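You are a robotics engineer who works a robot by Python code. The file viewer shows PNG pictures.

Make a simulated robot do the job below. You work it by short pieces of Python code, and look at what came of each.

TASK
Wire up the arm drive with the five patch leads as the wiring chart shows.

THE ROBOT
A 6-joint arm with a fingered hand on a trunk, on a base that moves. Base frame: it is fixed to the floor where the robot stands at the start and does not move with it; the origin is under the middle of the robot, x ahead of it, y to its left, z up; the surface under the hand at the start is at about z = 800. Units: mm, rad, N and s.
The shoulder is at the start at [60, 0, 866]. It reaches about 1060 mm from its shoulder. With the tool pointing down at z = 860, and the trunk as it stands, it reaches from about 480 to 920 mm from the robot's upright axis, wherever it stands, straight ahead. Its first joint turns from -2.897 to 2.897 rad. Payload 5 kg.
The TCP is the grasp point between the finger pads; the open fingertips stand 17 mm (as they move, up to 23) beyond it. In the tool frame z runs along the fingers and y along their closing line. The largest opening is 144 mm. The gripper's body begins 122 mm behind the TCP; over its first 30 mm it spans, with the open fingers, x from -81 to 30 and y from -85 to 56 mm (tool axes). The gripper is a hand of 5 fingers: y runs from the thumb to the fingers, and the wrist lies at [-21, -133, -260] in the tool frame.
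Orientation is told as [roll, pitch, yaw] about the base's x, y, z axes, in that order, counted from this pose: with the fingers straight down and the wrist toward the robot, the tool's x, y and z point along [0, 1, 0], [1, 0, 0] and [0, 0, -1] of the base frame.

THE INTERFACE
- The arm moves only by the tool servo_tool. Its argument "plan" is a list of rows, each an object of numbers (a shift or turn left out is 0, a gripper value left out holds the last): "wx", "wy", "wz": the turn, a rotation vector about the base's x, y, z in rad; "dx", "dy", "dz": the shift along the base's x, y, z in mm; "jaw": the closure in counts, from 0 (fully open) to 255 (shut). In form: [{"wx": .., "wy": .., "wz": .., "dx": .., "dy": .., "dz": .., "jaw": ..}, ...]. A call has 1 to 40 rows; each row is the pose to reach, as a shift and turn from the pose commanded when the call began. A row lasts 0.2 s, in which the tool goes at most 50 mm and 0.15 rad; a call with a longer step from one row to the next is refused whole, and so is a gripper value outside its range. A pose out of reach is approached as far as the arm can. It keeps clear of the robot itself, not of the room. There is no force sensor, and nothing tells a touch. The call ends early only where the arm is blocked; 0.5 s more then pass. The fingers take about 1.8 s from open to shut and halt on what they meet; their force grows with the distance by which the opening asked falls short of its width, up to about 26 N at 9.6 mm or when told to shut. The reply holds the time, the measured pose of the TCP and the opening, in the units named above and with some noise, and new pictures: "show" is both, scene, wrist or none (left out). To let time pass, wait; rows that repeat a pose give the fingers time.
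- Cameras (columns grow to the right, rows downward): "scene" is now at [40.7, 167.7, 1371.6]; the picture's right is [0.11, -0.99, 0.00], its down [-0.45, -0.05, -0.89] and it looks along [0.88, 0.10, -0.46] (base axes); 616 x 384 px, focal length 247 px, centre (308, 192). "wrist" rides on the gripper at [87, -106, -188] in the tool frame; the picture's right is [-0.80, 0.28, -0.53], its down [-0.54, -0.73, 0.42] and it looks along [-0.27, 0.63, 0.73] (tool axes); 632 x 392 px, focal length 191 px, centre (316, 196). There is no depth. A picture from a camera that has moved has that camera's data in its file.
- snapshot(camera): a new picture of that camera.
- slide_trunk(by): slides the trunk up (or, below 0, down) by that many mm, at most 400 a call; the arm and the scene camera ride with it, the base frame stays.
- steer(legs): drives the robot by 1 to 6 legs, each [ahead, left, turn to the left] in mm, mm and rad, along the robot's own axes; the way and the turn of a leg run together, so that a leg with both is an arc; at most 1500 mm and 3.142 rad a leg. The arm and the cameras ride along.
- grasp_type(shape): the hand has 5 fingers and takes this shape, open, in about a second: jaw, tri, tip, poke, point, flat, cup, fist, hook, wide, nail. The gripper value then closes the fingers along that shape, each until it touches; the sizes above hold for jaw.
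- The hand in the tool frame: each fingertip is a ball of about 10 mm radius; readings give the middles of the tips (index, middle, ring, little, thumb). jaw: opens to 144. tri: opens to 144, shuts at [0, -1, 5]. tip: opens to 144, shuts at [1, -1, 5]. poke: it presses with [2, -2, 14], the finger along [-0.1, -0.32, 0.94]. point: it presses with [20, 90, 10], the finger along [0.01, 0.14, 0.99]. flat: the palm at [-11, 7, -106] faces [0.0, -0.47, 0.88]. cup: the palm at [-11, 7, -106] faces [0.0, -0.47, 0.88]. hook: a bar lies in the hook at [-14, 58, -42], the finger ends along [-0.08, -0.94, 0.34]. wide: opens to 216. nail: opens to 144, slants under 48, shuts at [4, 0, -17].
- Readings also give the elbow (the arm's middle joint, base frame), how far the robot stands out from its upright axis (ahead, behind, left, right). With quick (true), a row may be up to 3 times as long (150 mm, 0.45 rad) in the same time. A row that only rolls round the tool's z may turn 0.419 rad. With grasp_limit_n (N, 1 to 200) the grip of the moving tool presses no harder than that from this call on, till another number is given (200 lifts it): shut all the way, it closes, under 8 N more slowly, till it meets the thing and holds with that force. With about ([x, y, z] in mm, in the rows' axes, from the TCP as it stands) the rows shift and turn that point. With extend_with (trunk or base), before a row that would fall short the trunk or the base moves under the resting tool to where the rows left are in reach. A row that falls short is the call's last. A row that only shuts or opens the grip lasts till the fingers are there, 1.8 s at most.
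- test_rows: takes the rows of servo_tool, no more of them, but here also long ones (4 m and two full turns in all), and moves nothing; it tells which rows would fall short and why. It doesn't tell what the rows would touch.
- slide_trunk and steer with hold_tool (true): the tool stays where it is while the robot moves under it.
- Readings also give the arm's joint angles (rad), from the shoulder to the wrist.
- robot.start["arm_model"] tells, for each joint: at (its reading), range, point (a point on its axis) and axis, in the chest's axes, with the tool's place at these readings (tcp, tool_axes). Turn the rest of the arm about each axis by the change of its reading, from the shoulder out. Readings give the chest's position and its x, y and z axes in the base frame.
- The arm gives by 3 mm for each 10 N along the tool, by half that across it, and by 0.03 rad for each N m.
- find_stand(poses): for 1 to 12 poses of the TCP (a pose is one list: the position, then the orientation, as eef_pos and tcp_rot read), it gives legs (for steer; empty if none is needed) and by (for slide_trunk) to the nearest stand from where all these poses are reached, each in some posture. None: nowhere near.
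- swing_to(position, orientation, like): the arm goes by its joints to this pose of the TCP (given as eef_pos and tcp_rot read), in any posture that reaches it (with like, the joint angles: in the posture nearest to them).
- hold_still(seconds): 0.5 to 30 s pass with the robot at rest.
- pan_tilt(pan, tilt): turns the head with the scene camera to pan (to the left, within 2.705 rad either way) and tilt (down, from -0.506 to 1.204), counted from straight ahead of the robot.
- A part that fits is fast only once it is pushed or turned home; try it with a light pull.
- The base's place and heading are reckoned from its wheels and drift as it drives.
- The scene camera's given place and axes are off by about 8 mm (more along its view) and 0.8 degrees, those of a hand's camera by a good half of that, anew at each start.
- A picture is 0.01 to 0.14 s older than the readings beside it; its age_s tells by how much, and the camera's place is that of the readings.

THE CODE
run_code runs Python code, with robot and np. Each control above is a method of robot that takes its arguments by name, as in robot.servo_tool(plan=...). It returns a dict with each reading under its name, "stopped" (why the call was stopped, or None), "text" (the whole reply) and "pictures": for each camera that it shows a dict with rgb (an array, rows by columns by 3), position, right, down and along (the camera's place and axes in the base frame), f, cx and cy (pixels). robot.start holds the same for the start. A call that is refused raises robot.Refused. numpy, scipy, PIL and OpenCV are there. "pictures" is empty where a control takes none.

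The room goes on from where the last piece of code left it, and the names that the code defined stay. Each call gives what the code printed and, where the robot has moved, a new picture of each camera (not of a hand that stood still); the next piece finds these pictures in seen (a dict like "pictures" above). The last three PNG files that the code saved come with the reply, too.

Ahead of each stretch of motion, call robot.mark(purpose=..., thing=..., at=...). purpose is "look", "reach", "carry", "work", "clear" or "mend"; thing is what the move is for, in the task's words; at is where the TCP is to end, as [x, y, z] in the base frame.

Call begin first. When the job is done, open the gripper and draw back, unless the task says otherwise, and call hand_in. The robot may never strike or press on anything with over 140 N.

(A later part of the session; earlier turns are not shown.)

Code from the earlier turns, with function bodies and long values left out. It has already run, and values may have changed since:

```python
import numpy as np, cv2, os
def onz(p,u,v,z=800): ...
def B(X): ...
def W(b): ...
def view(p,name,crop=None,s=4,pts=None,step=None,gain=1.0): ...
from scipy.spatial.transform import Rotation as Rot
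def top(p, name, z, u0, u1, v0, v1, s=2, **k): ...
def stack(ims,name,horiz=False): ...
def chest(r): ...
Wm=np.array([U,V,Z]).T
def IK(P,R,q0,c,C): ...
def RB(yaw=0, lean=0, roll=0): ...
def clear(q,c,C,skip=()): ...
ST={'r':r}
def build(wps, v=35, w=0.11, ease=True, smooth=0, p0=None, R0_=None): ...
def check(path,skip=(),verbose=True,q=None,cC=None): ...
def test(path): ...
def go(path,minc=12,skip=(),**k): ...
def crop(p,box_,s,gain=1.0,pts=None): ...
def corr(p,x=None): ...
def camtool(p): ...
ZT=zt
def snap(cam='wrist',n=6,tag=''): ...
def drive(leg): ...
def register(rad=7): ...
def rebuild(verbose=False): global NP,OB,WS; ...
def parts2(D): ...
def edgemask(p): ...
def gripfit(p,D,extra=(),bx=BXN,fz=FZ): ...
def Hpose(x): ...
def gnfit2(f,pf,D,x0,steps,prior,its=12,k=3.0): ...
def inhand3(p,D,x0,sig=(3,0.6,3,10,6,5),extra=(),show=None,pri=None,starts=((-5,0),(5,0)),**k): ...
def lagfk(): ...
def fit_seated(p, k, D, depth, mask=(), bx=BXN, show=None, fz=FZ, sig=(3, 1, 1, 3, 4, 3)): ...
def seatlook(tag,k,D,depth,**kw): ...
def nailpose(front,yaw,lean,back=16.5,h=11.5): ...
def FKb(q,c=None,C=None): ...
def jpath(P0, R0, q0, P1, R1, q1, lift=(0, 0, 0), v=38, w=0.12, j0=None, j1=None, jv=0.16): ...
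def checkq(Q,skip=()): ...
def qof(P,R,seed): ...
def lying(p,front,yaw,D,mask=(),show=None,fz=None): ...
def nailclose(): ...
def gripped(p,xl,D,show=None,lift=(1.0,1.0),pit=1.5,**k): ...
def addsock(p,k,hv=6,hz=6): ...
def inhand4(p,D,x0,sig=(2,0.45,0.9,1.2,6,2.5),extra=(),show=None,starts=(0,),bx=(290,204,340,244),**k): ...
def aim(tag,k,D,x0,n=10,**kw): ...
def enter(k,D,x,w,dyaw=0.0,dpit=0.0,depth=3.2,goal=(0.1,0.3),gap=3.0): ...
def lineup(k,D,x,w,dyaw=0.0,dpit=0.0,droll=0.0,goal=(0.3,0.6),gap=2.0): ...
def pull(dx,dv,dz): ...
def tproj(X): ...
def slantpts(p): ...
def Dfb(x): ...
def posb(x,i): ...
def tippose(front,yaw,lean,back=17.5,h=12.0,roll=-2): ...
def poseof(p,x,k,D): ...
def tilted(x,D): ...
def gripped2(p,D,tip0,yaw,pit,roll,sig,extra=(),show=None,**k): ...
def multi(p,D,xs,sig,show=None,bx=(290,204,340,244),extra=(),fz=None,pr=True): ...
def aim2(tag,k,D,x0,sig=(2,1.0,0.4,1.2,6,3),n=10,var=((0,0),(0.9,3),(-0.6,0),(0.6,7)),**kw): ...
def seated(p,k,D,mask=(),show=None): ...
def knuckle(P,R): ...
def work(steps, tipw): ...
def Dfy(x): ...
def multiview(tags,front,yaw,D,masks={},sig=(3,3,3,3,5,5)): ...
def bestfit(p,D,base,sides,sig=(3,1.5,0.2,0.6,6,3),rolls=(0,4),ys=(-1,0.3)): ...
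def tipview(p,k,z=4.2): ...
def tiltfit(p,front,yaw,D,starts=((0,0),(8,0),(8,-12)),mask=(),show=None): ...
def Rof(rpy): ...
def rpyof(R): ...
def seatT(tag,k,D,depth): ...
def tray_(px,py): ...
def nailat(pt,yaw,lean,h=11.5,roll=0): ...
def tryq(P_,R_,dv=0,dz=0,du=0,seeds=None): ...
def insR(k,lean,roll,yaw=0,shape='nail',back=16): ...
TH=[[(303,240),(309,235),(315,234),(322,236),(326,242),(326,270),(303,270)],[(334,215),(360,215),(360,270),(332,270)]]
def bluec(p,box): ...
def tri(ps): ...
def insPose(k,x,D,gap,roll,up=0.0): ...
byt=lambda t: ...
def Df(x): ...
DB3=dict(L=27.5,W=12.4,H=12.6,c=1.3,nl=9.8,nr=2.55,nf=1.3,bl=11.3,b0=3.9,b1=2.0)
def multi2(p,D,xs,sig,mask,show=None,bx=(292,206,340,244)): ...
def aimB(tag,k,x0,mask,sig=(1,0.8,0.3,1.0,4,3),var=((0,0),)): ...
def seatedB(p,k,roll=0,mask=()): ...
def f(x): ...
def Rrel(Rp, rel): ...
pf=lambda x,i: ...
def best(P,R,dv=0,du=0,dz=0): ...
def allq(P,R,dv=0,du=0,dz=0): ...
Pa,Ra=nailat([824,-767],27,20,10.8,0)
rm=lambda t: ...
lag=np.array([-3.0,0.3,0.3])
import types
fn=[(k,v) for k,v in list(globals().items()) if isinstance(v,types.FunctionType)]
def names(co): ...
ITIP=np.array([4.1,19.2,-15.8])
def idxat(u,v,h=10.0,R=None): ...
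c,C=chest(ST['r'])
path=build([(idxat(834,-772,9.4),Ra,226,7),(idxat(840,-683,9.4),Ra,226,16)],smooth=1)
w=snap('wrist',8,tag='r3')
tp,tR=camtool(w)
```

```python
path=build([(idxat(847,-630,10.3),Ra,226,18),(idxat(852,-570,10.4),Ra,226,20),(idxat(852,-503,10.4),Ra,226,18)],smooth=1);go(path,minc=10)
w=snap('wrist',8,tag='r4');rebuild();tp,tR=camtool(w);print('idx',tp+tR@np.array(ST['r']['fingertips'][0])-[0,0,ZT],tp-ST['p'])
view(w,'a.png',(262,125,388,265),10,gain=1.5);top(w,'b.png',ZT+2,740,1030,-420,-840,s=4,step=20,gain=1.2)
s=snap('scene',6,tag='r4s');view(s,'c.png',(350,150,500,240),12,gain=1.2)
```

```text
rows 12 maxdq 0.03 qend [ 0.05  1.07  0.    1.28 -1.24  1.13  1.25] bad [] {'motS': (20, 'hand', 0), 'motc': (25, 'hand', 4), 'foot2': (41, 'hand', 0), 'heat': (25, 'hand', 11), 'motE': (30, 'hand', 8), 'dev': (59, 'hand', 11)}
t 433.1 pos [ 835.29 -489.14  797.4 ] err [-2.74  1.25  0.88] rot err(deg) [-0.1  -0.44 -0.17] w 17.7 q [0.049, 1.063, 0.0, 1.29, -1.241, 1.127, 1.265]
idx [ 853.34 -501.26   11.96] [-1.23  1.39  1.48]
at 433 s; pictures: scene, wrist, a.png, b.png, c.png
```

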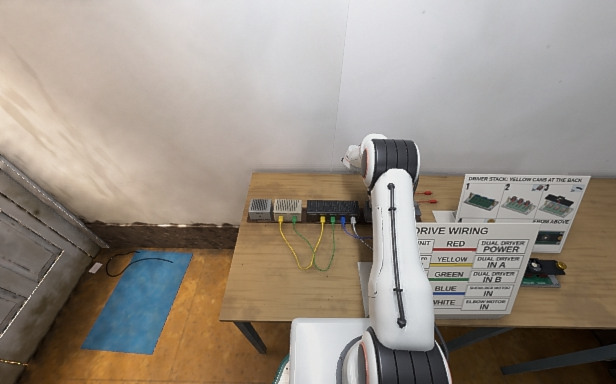

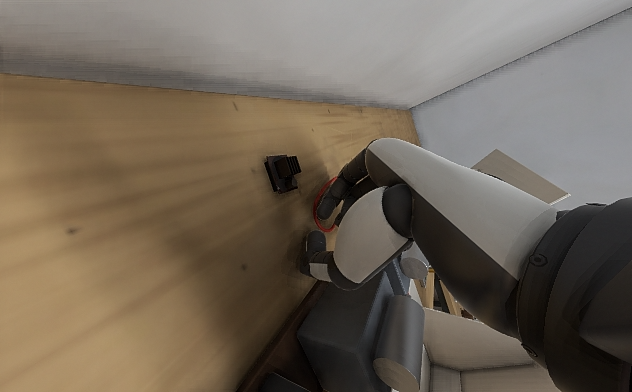

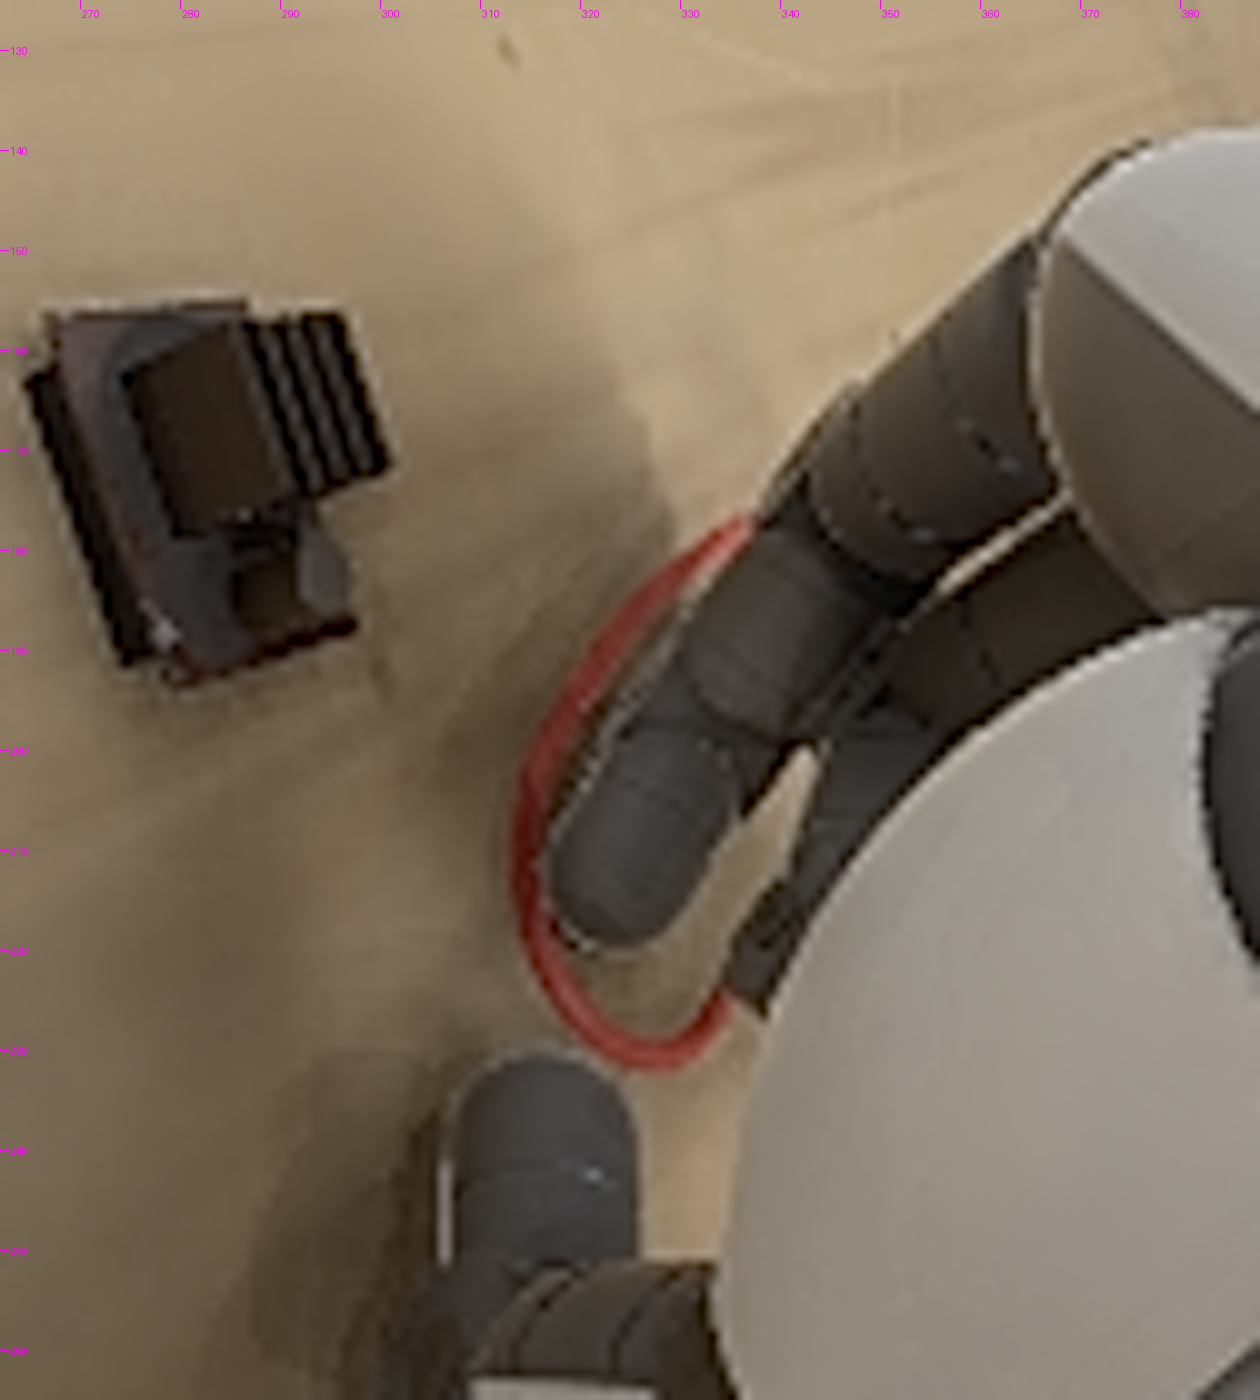

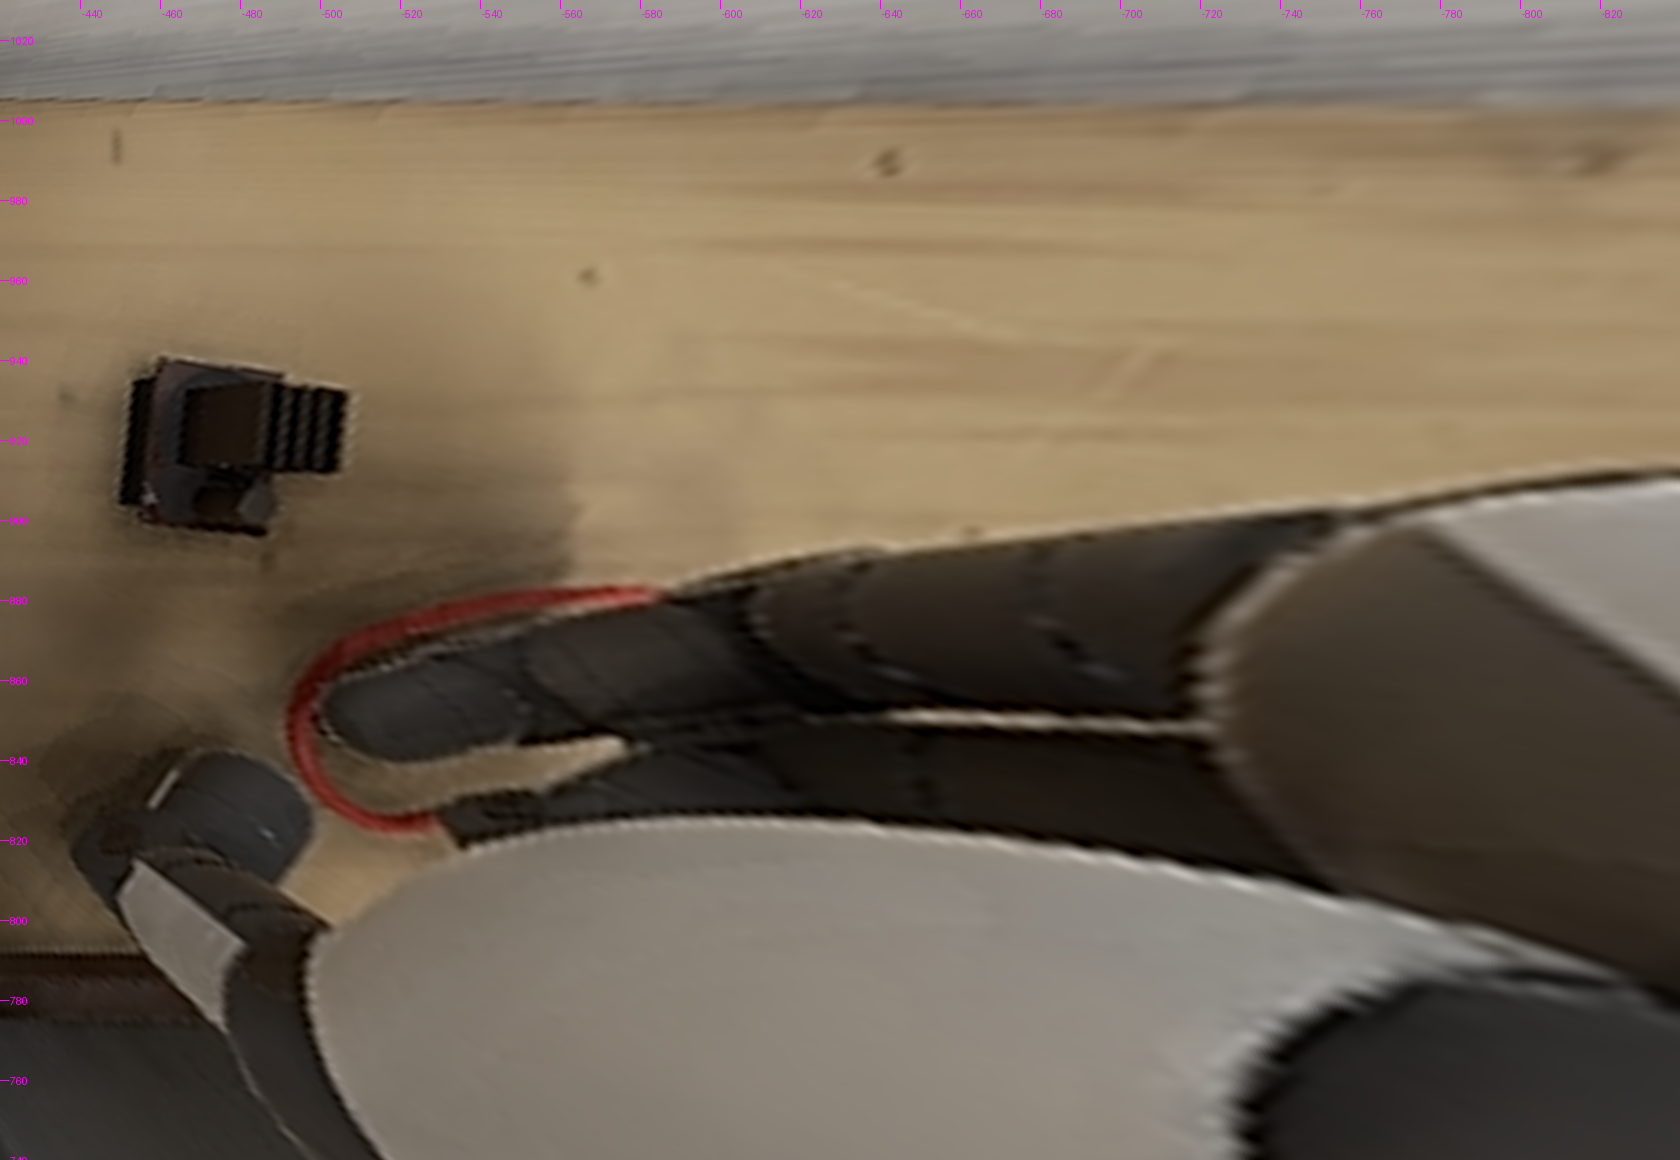

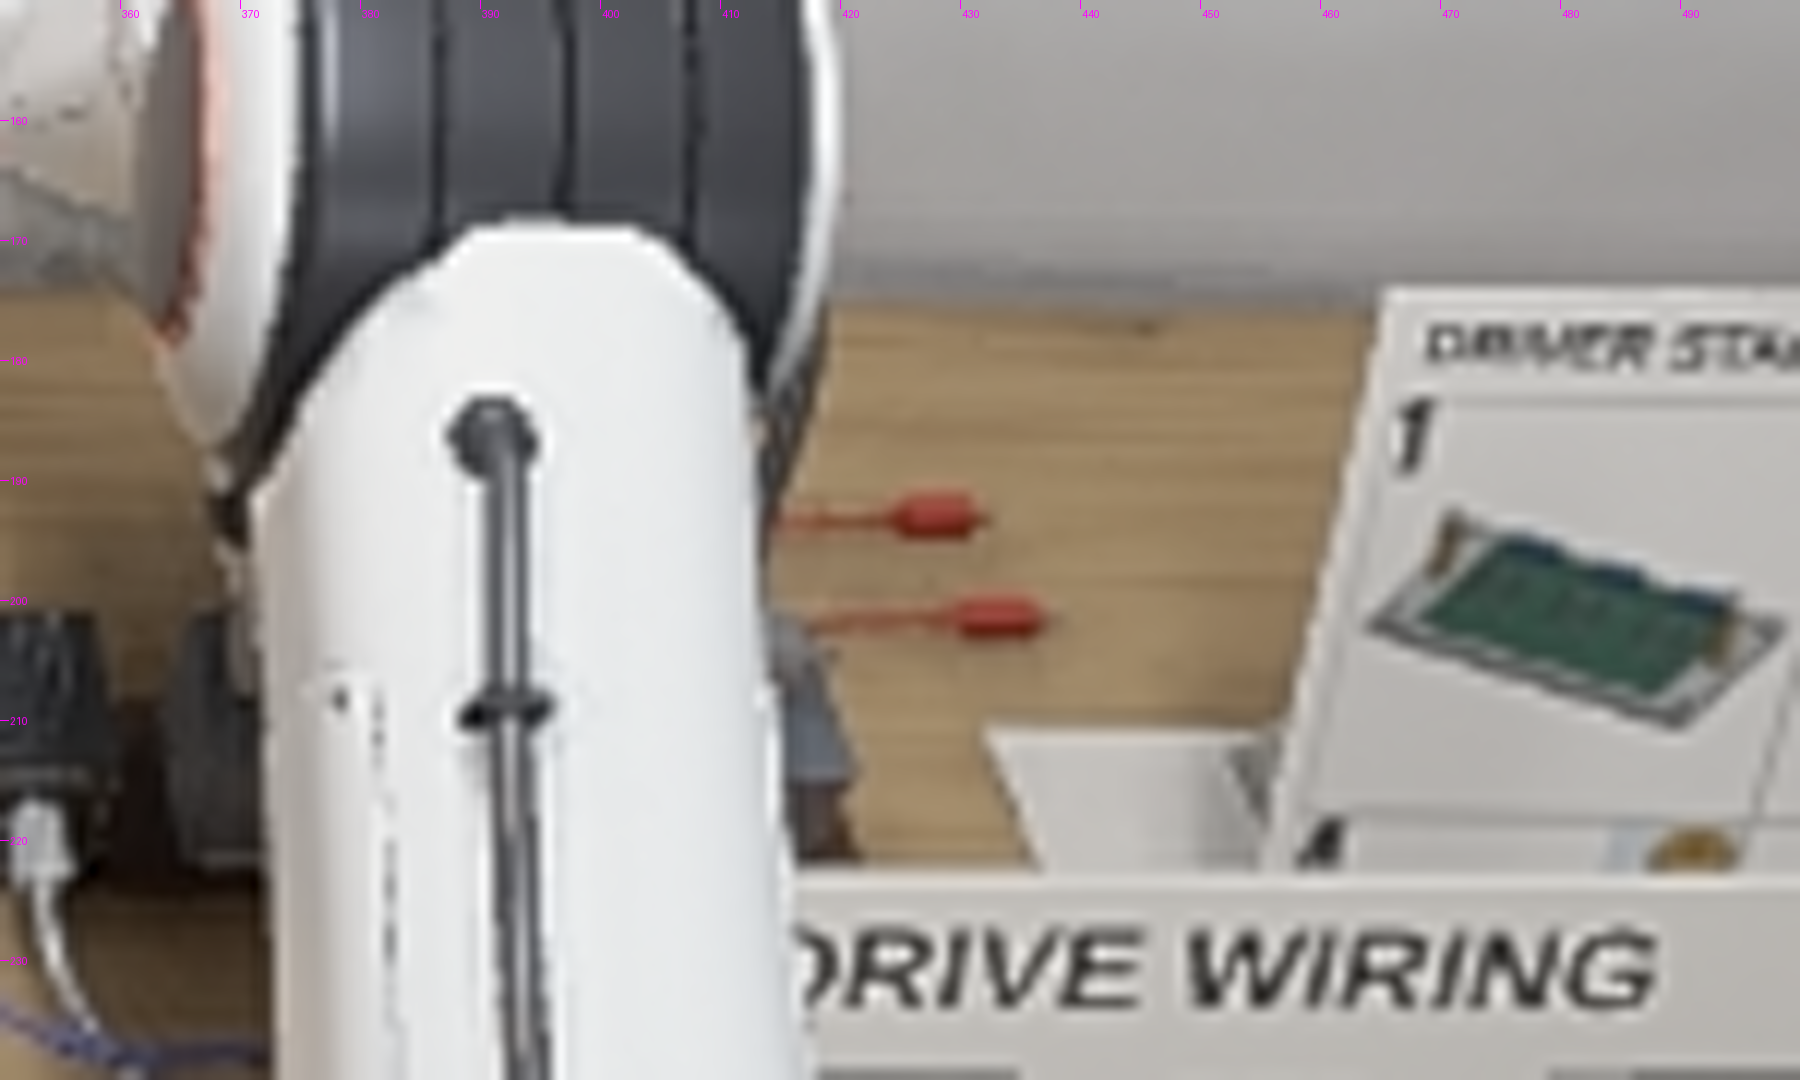

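```python
s=byt('r4s');q_=corr(s)
ref=B(onz(q_,432,210.8,ZT+5));print('ref',ref);off=np.array([788,-694,0])-ref;off[2]=0
pw_=B(onz(q_,428,193,ZT+6))+off;pd_=B(onz(q_,433.3,201.5,ZT+6))+off;print(pw_,pd_)
for u_,v_ in ((414,193.5),(418,202.2)): print(B(onz(q_,u_,v_,ZT+2))+off)
gd=pd_[:2]+[0,3.7]
for dv,du in ((-140,0),(-170,8),(-200,8),(-230,8)):
    for yaw in (-62,-68,-74):
        P,R=nailat(gd,yaw,-15,11.8,3);r_=best(P,R,dv,du);
        if r_:
            cc=c+W([du,dv,0]);cl=clear(np.array(r_[0]),cc,C,('plat',));print(dv,du,yaw,r_[0],[(a,b) for a,b,_ in cl if a<60])
```

```text
ref [ 778.38 -687.1   804.85]
[ 887.03 -706.57  805.85] [ 838.17 -715.02  805.85]
[ 886.25 -644.51  801.85]
[ 836.16 -648.77  801.85]
-140 0 -62 [0.18, 1.32, 0.0, 0.79, -1.07, 1.72, 2.23] [(7, 'foot2'), (19, 'motS'), (20, 'motc'), (28, 'gus2a'), (39, 'gus2a2'), (40, 'chart'), (44, 'wall')]
-140 0 -68 [0.19, 1.4, 0.0, 0.64, -1.09, 1.86, 2.21] [(7, 'foot2'), (14, 'chart'), (16, 'motS'), (19, 'motc'), (32, 'gus2a'), (41, 'gus2a2'), (44, 'wall')]
-140 0 -74 [0.2, 1.52, 0.0, 0.41, -1.15, 2.06, 2.13] [(-23, 'chart'), (8, 'foot2'), (13, 'motS'), (17, 'motc'), (35, 'wall'), (38, 'gus2a'), (45, 'gus2a2')]
-170 8 -62 [0.14, 1.26, 0.0, 0.89, -1.04, 1.68, 2.3] [(12, 'foot2'), (20, 'motS'), (22, 'motc'), (30, 'gus2a'), (41, 'gus2a2'), (41, 'wall'), (57, 'chart')]
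-170 8 -68 [0.15, 1.33, 0.0, 0.77, -1.05, 1.8, 2.29] [(9, 'foot2'), (17, 'motS'), (20, 'motc'), (32, 'gus2a'), (35, 'chart'), (42, 'gus2a2'), (42, 'wall')]
-170 8 -74 [0.16, 1.4, 0.0, 0.62, -1.07, 1.95, 2.27] [(14, 'chart'), (14, 'motS'), (15, 'foot2'), (19, 'motc'), (33, 'wall'), (40, 'gus2a'), (48, 'gus2a2')]
-200 8 -62 [0.1, 1.25, 0.0, 0.92, -1.02, 1.69, 2.34] [(8, 'foot2'), (18, 'motS'), (20, 'motc'), (29, 'gus2a'), (39, 'gus2a2'), (44, 'wall')]
-200 8 -68 [0.11, 1.31, 0.0, 0.8, -1.03, 1.81, 2.33] [(11, 'foot2'), (16, 'motS'), (19, 'motc'), (33, 'gus2a'), (42, 'chart'), (42, 'wall'), (43, 'gus2a2')]
-200 8 -74 [0.12, 1.38, 0.0, 0.67, -1.05, 1.94, 2.31] [(11, 'foot2'), (14, 'motS'), (18, 'motc'), (20, 'chart'), (34, 'wall'), (39, 'gus2a'), (47, 'gus2a2')]
-230 8 -62 [0.06, 1.24, 0.0, 0.93, -1.01, 1.7, 2.37] [(11, 'foot2'), (21, 'motS'), (23, 'motc'), (29, 'gus2a'), (40, 'gus2a2'), (42, 'wall')]
-230 8 -68 [0.07, 1.3, 0.0, 0.83, -1.01, 1.82, 2.36] [(8, 'foot2'), (15, 'motS'), (17, 'motc'), (33, 'gus2a'), (41, 'gus2a2'), (45, 'chart'), (45, 'wall')]
-230 8 -74 [0.08, 1.36, 0.0, 0.7, -1.03, 1.94, 2.35] [(15, 'foot2'), (15, 'motS'), (19, 'motc'), (26, 'chart'), (34, 'wall'), (39, 'gus2a'), (47, 'gus2a2')]
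at 433 s; pictures: none, as the robot has not moved
```

```python
p0=ST['p'].copy()
Ph,Rh=nailat(gd+[-12,212],-72,-15,118,3);print(Ph)
path=build([(p0+[0,-4,14],Ra,226,8),(p0+[2,-4,60],RB(26,12,0),222,22),(np.array([832,-496,905.]),RB(10,-8,0),217,30),(np.array([826,-498,915.]),RB(-25,-15,1),213,30),(Ph,Rh,211,30)],smooth=1)
check(path);print(test(path)[:60])
q=np.array(ST['r']['joint angles']);c,C=chest(ST['r'])
for p,R,j in path[::2]+[path[-1]]:
    q,e=IK(W(p),Wm@R,q,c,C);print(np.round(p),np.round(q,2),clear(q,c,C)[:3])
for k in np.linspace(0,1,6):
    print(clear(q,c+W([10*k,-212*k,0]),C,('plat',))[:3])
```

```text
[ 826.56 -500.16  900.48]
rows 23 maxdq 0.13 qend [ 0.1   1.14  0.    0.85 -1.09  2.01  2.24] bad [] {'motS': (22, 'hand', 0), 'motc': (18, 'hand', 21), 'heat': (28, 'hand', 0), 'motE': (30, 'hand', 0), 'dev': (60, 'hand', 0), 'wall': (50, 'wrist', 22)}
every row is in reach
fingertips at the last pose, as now be
[ 838. -491.  800.] [ 0.05  1.07  0.    1.27 -1.23  1.14  1.24] [(22, 'motS', 'hand'), (27, 'motc', 'hand'), (28, 'heat', 'hand')]
[ 839. -494.  822.] [ 0.06  1.01  0.    1.32 -1.22  1.11  1.25] [(29, 'motS', 'hand'), (30, 'motE', 'hand'), (30, 'motc', 'hand')]
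[ 839. -495.  859.] [ 0.09  0.87  0.    1.46 -1.19  0.99  1.38] [(28, 'motc', 'hand'), (32, 'motE', 'hand'), (43, 'motS', 'hand')]
[ 836. -495.  883.] [ 0.11  0.77  0.    1.58 -1.19  0.9   1.63] [(29, 'motc', 'hand'), (45, 'motE', 'hand'), (50, 'motS', 'hand')]
[ 832. -496.  903.] [ 0.12  0.68  0.    1.68 -1.21  0.84  1.89] [(30, 'motc', 'hand'), (58, 'motS', 'hand'), (60, 'motE', 'hand')]
[ 830. -497.  909.] [ 0.09  0.71  0.    1.63 -1.19  0.98  2.  ] [(30, 'motc', 'hand'), (61, 'motS', 'hand'), (69, 'motE', 'hand')]
[ 828. -497.  912.] [ 0.07  0.74  0.    1.57 -1.17  1.13  2.09] [(30, 'motc', 'hand'), (62, 'motS', 'hand'), (66, 'motE', 'hand')]
[ 826. -498.  914.] [ 0.06  0.79  0.    1.48 -1.13  1.28  2.17] [(30, 'motc', 'hand'), (63, 'motE', 'hand'), (63, 'motS', 'hand')]
[ 826. -499.  911.] [ 0.06  0.87  0.    1.33 -1.1   1.47  2.2 ] [(26, 'motc', 'hand'), (58, 'motE', 'hand'), (60, 'motS', 'hand')]
[ 826. -499.  907.] [ 0.07  0.97  0.    1.17 -1.08  1.66  2.22] [(22, 'motc', 'hand'), (54, 'motE', 'hand'), (57, 'motS', 'hand')]
[ 826. -500.  903.] [ 0.08  1.07  0.    0.98 -1.08  1.86  2.24] [(19, 'motc', 'hand'), (50, 'motE', 'hand'), (55, 'motS', 'hand')]
[ 827. -500.  900.] [ 0.1   1.14  0.    0.85 -1.09  2.01  2.24] [(18, 'motc', 'hand'), (48, 'motE', 'hand'), (50, 'wall', 'wrist')]
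[ 827. -500.  900.] [ 0.1   1.14  0.    0.85 -1.09  2.01  2.24] [(18, 'motc', 'hand'), (48, 'motE', 'hand'), (50, 'wall', 'wrist')]
[(18, 'motc', 'hand'), (48, 'motE', 'hand'), (50, 'wall', 'wrist')]
[(18, 'motc', 'hand'), (48, 'wall', 'wrist'), (49, 'motS', 'hand')]
[(19, 'motc', 'hand'), (46, 'wall', 'wrist'), (48, 'motS', 'hand')]
[(20, 'motc', 'hand'), (44, 'wall', 'wrist'), (48, 'motS', 'hand')]
[(27, 'motc', 'hand'), (42, 'wall', 'wrist'), (48, 'chart2', 'hand')]
[(40, 'wall', 'wrist'), (49, 'chart2', 'hand'), (49, 'motc', 'hand')]
at 433 s; pictures: scene, wrist
```

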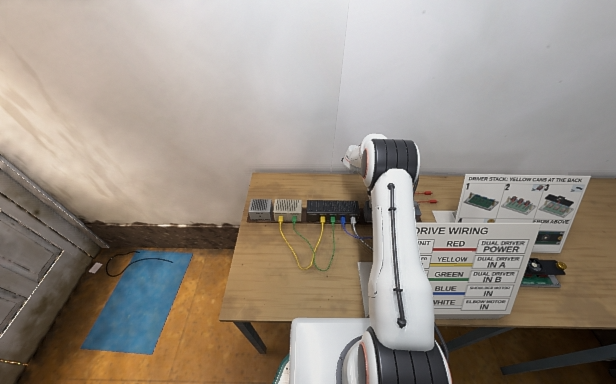

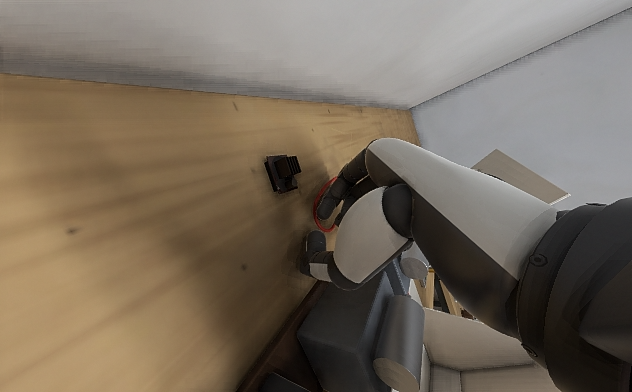

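```python
Ph=Ph+[0,0,8]
path=build([(p0+[0,-4,14],Ra,226,8),(p0+[2,-4,60],RB(26,12,0),222,22),(np.array([832,-496,905.]),RB(10,-8,0),217,30),(np.array([826,-498,917.]),RB(-25,-15,1),213,30),(Ph,Rh,211,30)],smooth=1,w=0.135)
robot.mark(purpose='reach',thing='red lead, first plug',at=W(np.r_[gd,ZT]).tolist())
go(path,minc=15);w=snap('wrist',8,tag='r5');rebuild()
top(w,'b.png',ZT+4,760,1030,-420,-840,s=4,step=20,gain=1.2)
```

```text
rows 20 maxdq 0.17 qend [ 0.1   1.13  0.    0.85 -1.1   2.02  2.23] bad [] {'motS': (22, 'hand', 0), 'motc': (25, 'hand', 18), 'heat': (28, 'hand', 0), 'motE': (30, 'hand', 0), 'dev': (60, 'hand', 0), 'wall': (50, 'wrist', 19)}
t 438.2 pos [ 822.63 -498.97  908.9 ] err [-3.93  1.2   0.42] rot err(deg) [-0.29  0.11  0.1 ] w 24.6 q [0.098, 1.11, 0.0, 0.887, -1.093, 2.002, 2.248]
at 438 s; pictures: scene, wrist, b.png
```

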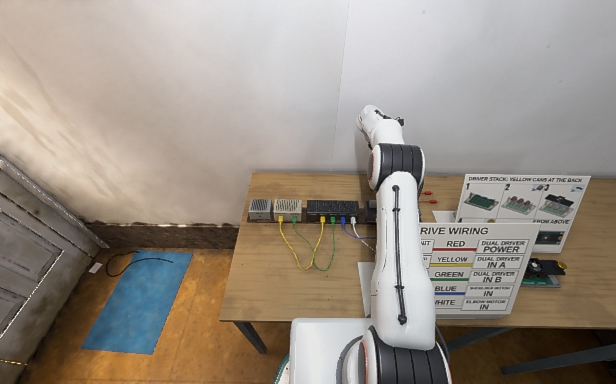

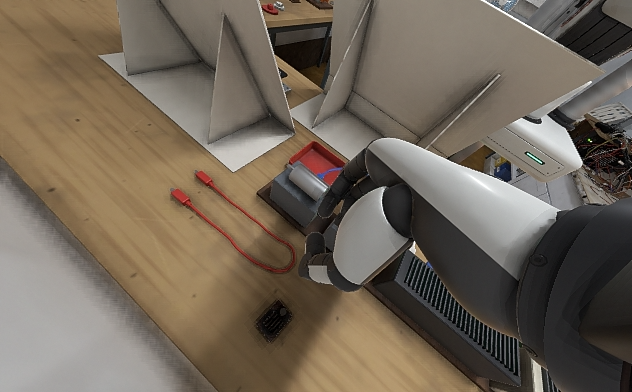

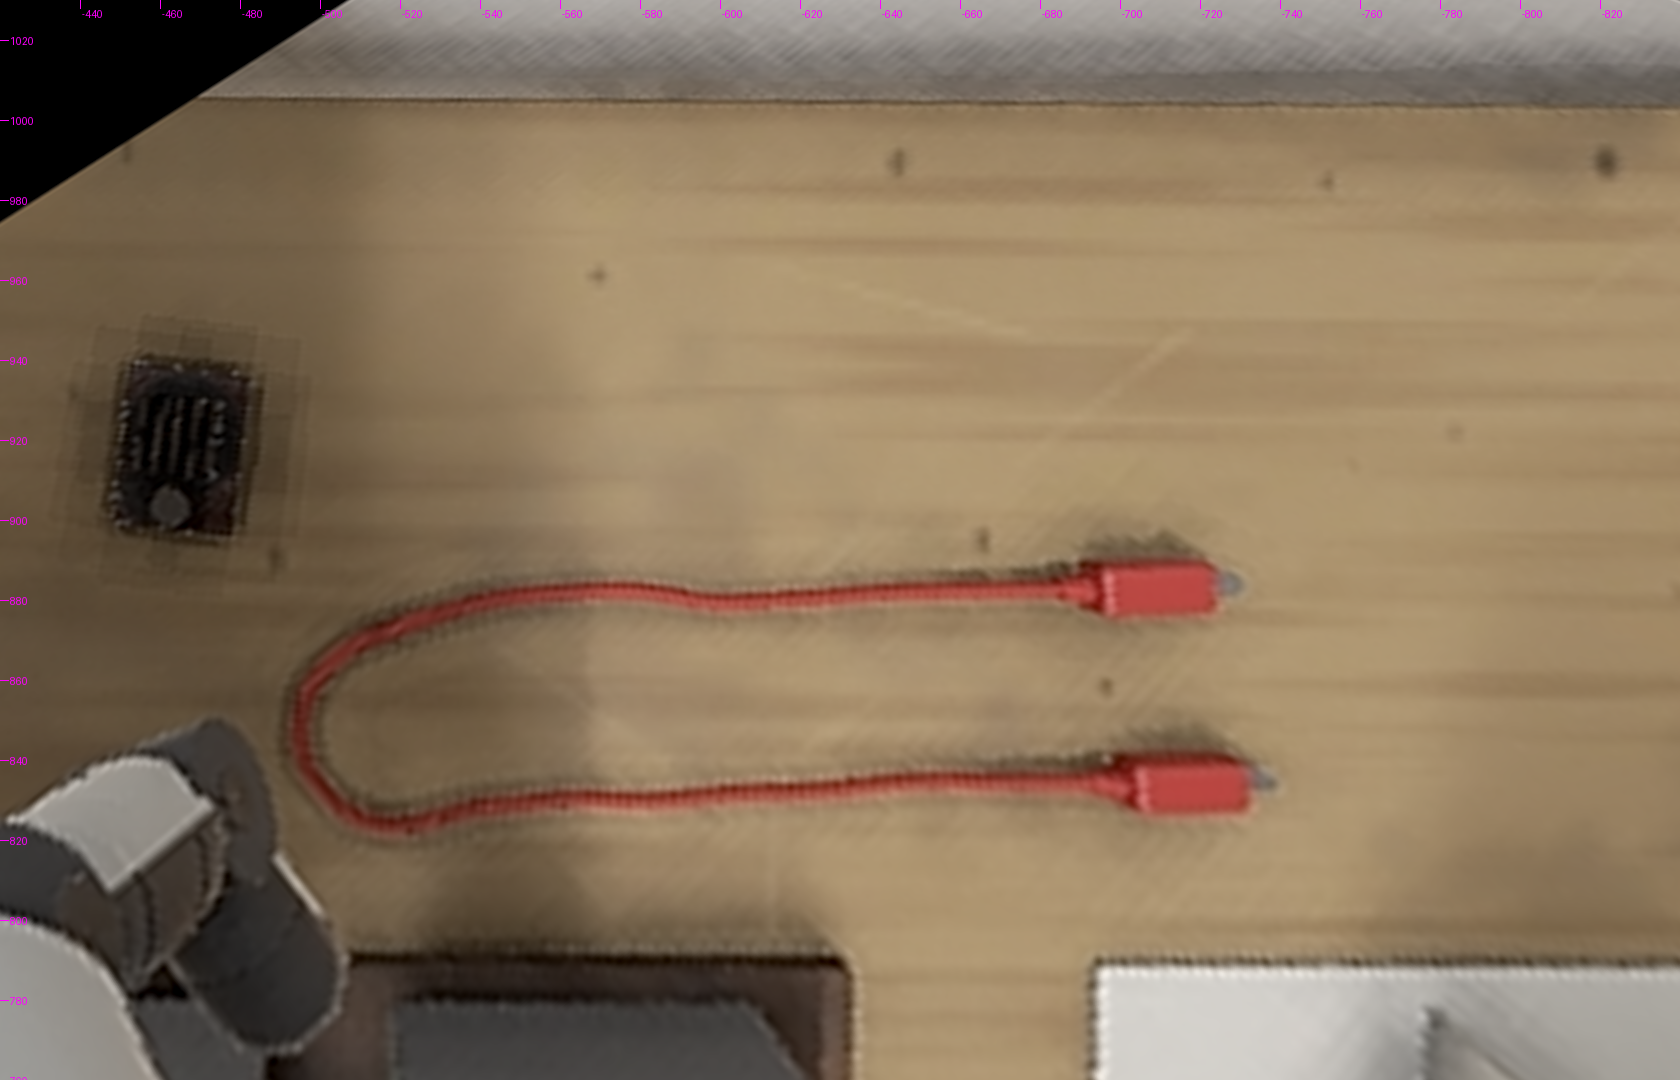

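```python
sh=[];w=byt('r5');xr=lying(w,[835.5,-727.5],-90,DB3,show=sh);xw=lying(w,[884,-719],-89,DB3,show=sh);stack(sh,'a.png')
robot.mark(purpose='reach',thing='red lead, first plug',at=W([xr[0],xr[1]+17.5,ZT]).tolist())
drive([7,-212,0]);w=snap('wrist',8,tag='r6');register();rebuild();tp,tR=camtool(w);print(tp,tp-ST['p'],Rot.from_matrix(tR@ST['R'].T).as_rotvec(degrees=True),B(ST['r']['eef_pos']))
top(w,'b.png',ZT+4,760,1030,-520,-840,s=4,step=20,gain=1.2)
```

```text
lying [ 835.69 -727.04  -89.49] rob 0.96
lying [ 884.43 -718.96  -88.33] rob 0.91
t 440.1 pos [ 831.67 -710.11  909.6 ] err [-1.65  6.25  1.12] rot err(deg) [-0.29  0.11  0.16] w 24.6 q [0.098, 1.112, 0.0, 0.885, -1.093, 2.004, 2.248]
chest [ 137.52 -521.33 1174.  ] [np.float64(466.3744114914351), np.float64(-271.4957113812605), np.float64(0.7929203046087461)] None
register n 6 shift [0.09 0.31] deg 0.119 res 0.17
[ 833.89 -706.16  908.54] [0.08 8.46 0.06] [-0.25  0.12  0.12] [ 832.15 -708.37  909.6 ]
at 440 s; pictures: scene, wrist, a.png, b.png
```

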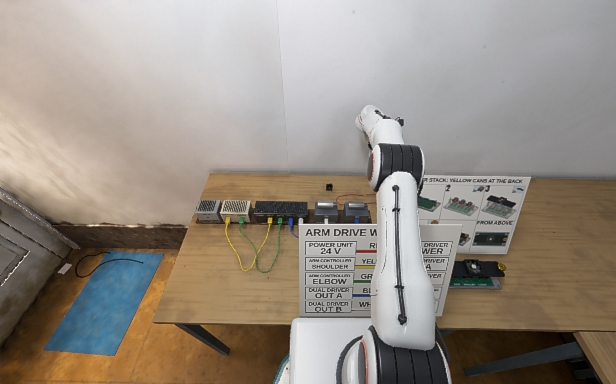

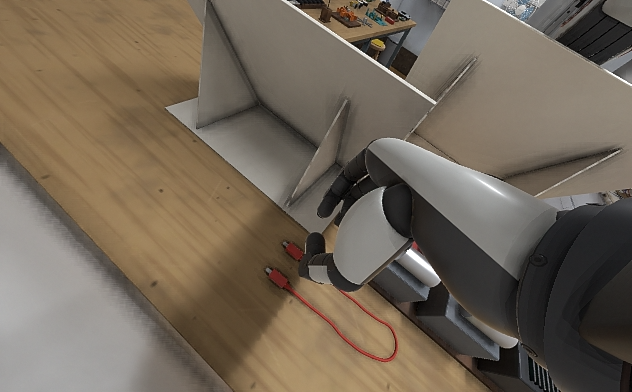

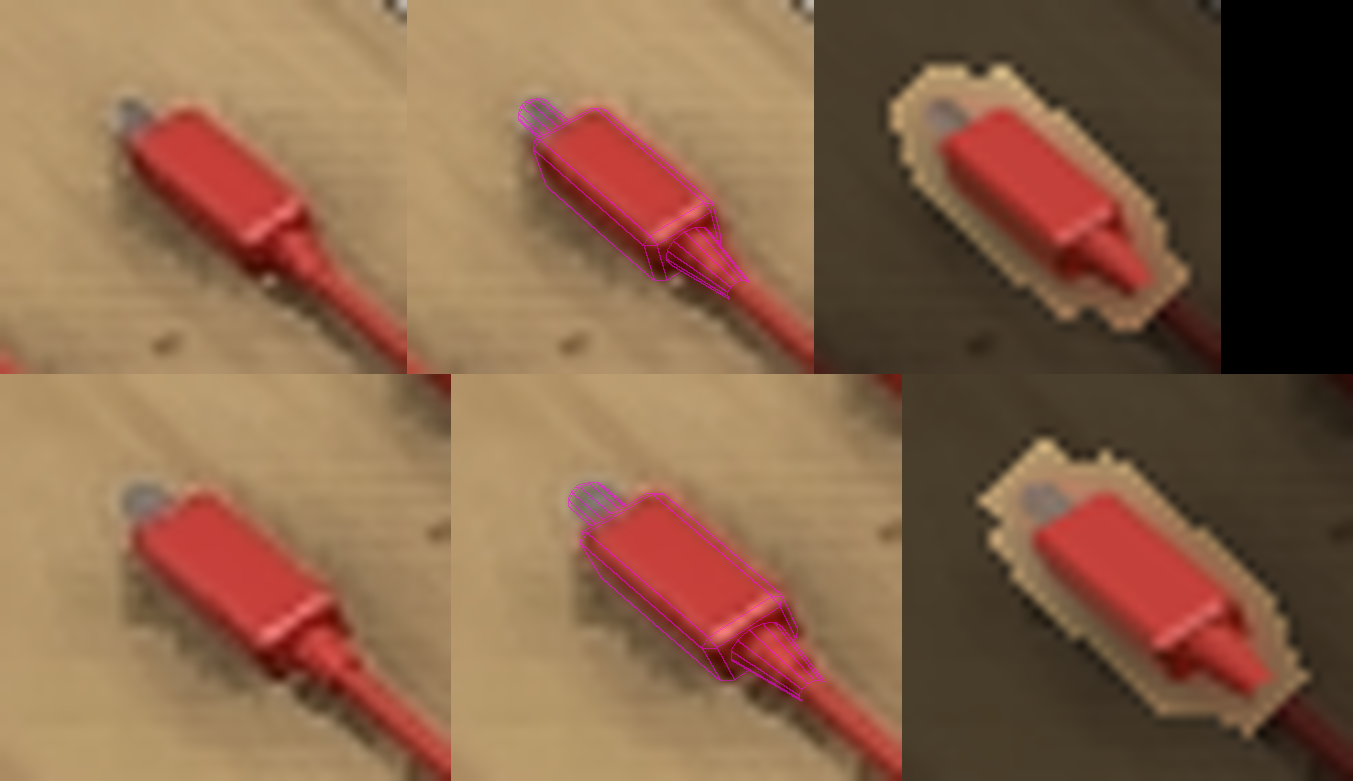

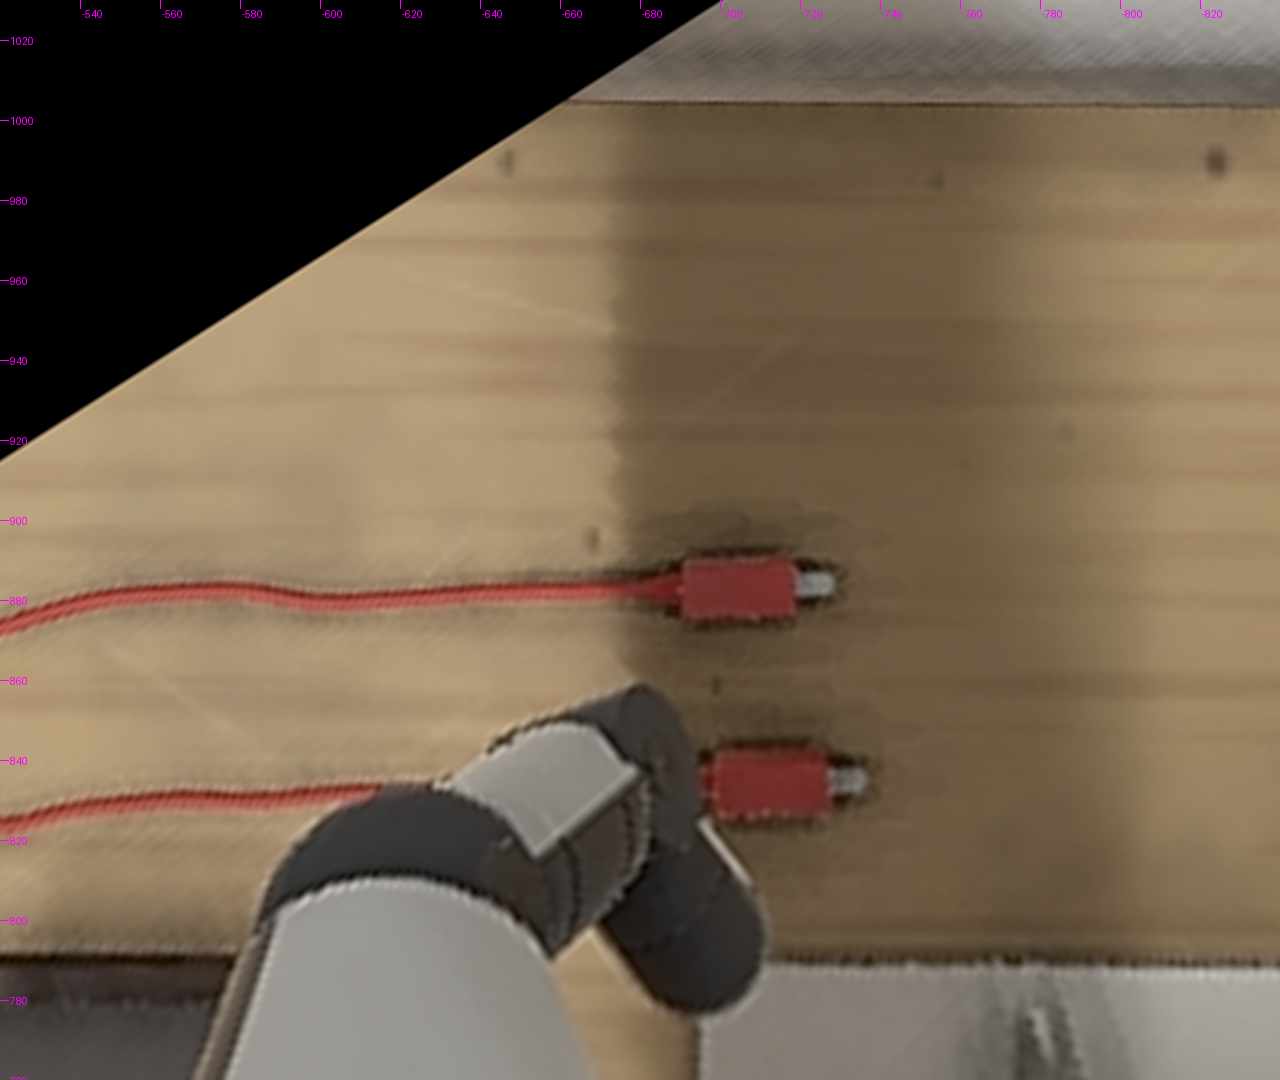

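```python
ST['p']=ST['p']+[2.3,5.05,0];lag=tp-ST['p'];print(lag)
Pg,Rg=nailat([xr[0]-0.15,xr[1]+16.5],-72,-15,11.6,4);Pc_=Pg-lag
path=build([(Pc_+[0,-2,60],Rg,211,25),(Pc_+[0,0,16],Rg,211,14)],smooth=1)
c,C=chest(ST['r']);print(best(Pg,Rg))
go(path,minc=12);w=snap('wrist',10,tag='r7');rebuild();tp,tR=camtool(w);print(tp-ST['p'],Rot.from_matrix(tR@ST['R'].T).as_rotvec(degrees=True))
sh=[];x1=lying(w,xr,xr[2],DB3,mask=TH,show=sh)
stack(sh+[crop(w,(250,195,368,310),11,1.4)],'a.png')
s=snap('scene',6,tag='r7s');view(s,'c.png',(280,110,480,330),6,gain=1.2)
```

```text
[-2.22  3.41  0.06]
([0.11, 1.32, 0.0, 0.79, -1.0, 1.84, 2.37], [(9, 'foot2', 'hand'), (12, 'motS', 'hand'), (15, 'motc', 'hand')])
rows 7 maxdq 0.05 qend [ 0.11  1.3   0.    0.79 -1.01  1.86  2.35] bad [] {'wall': (41, 'wrist', 0), 'motc': (19, 'hand', 6), 'gus2a': (36, 'hand', 5), 'chart2': (51, 'hand', 0), 'gus2a2': (42, 'hand', 4), 'motS': (19, 'hand', 6), 'chart': (47, 'upper', 6), 'foot2': (24, 'hand', 6)}
t 441.9 pos [ 834.49 -712.68  809.8 ] err [-3.95  2.02 -0.25] rot err(deg) [-0.19  0.35 -0.  ] w 24.6 q [0.108, 1.278, 0.0, 0.822, -1.011, 1.848, 2.363]
[-2.82  3.14 -0.2 ] [-0.19  0.39 -0.08]
lying [ 835.49 -726.88  -89.21] rob 1.13
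at 442 s; pictures: scene, wrist, a.png, c.png
```

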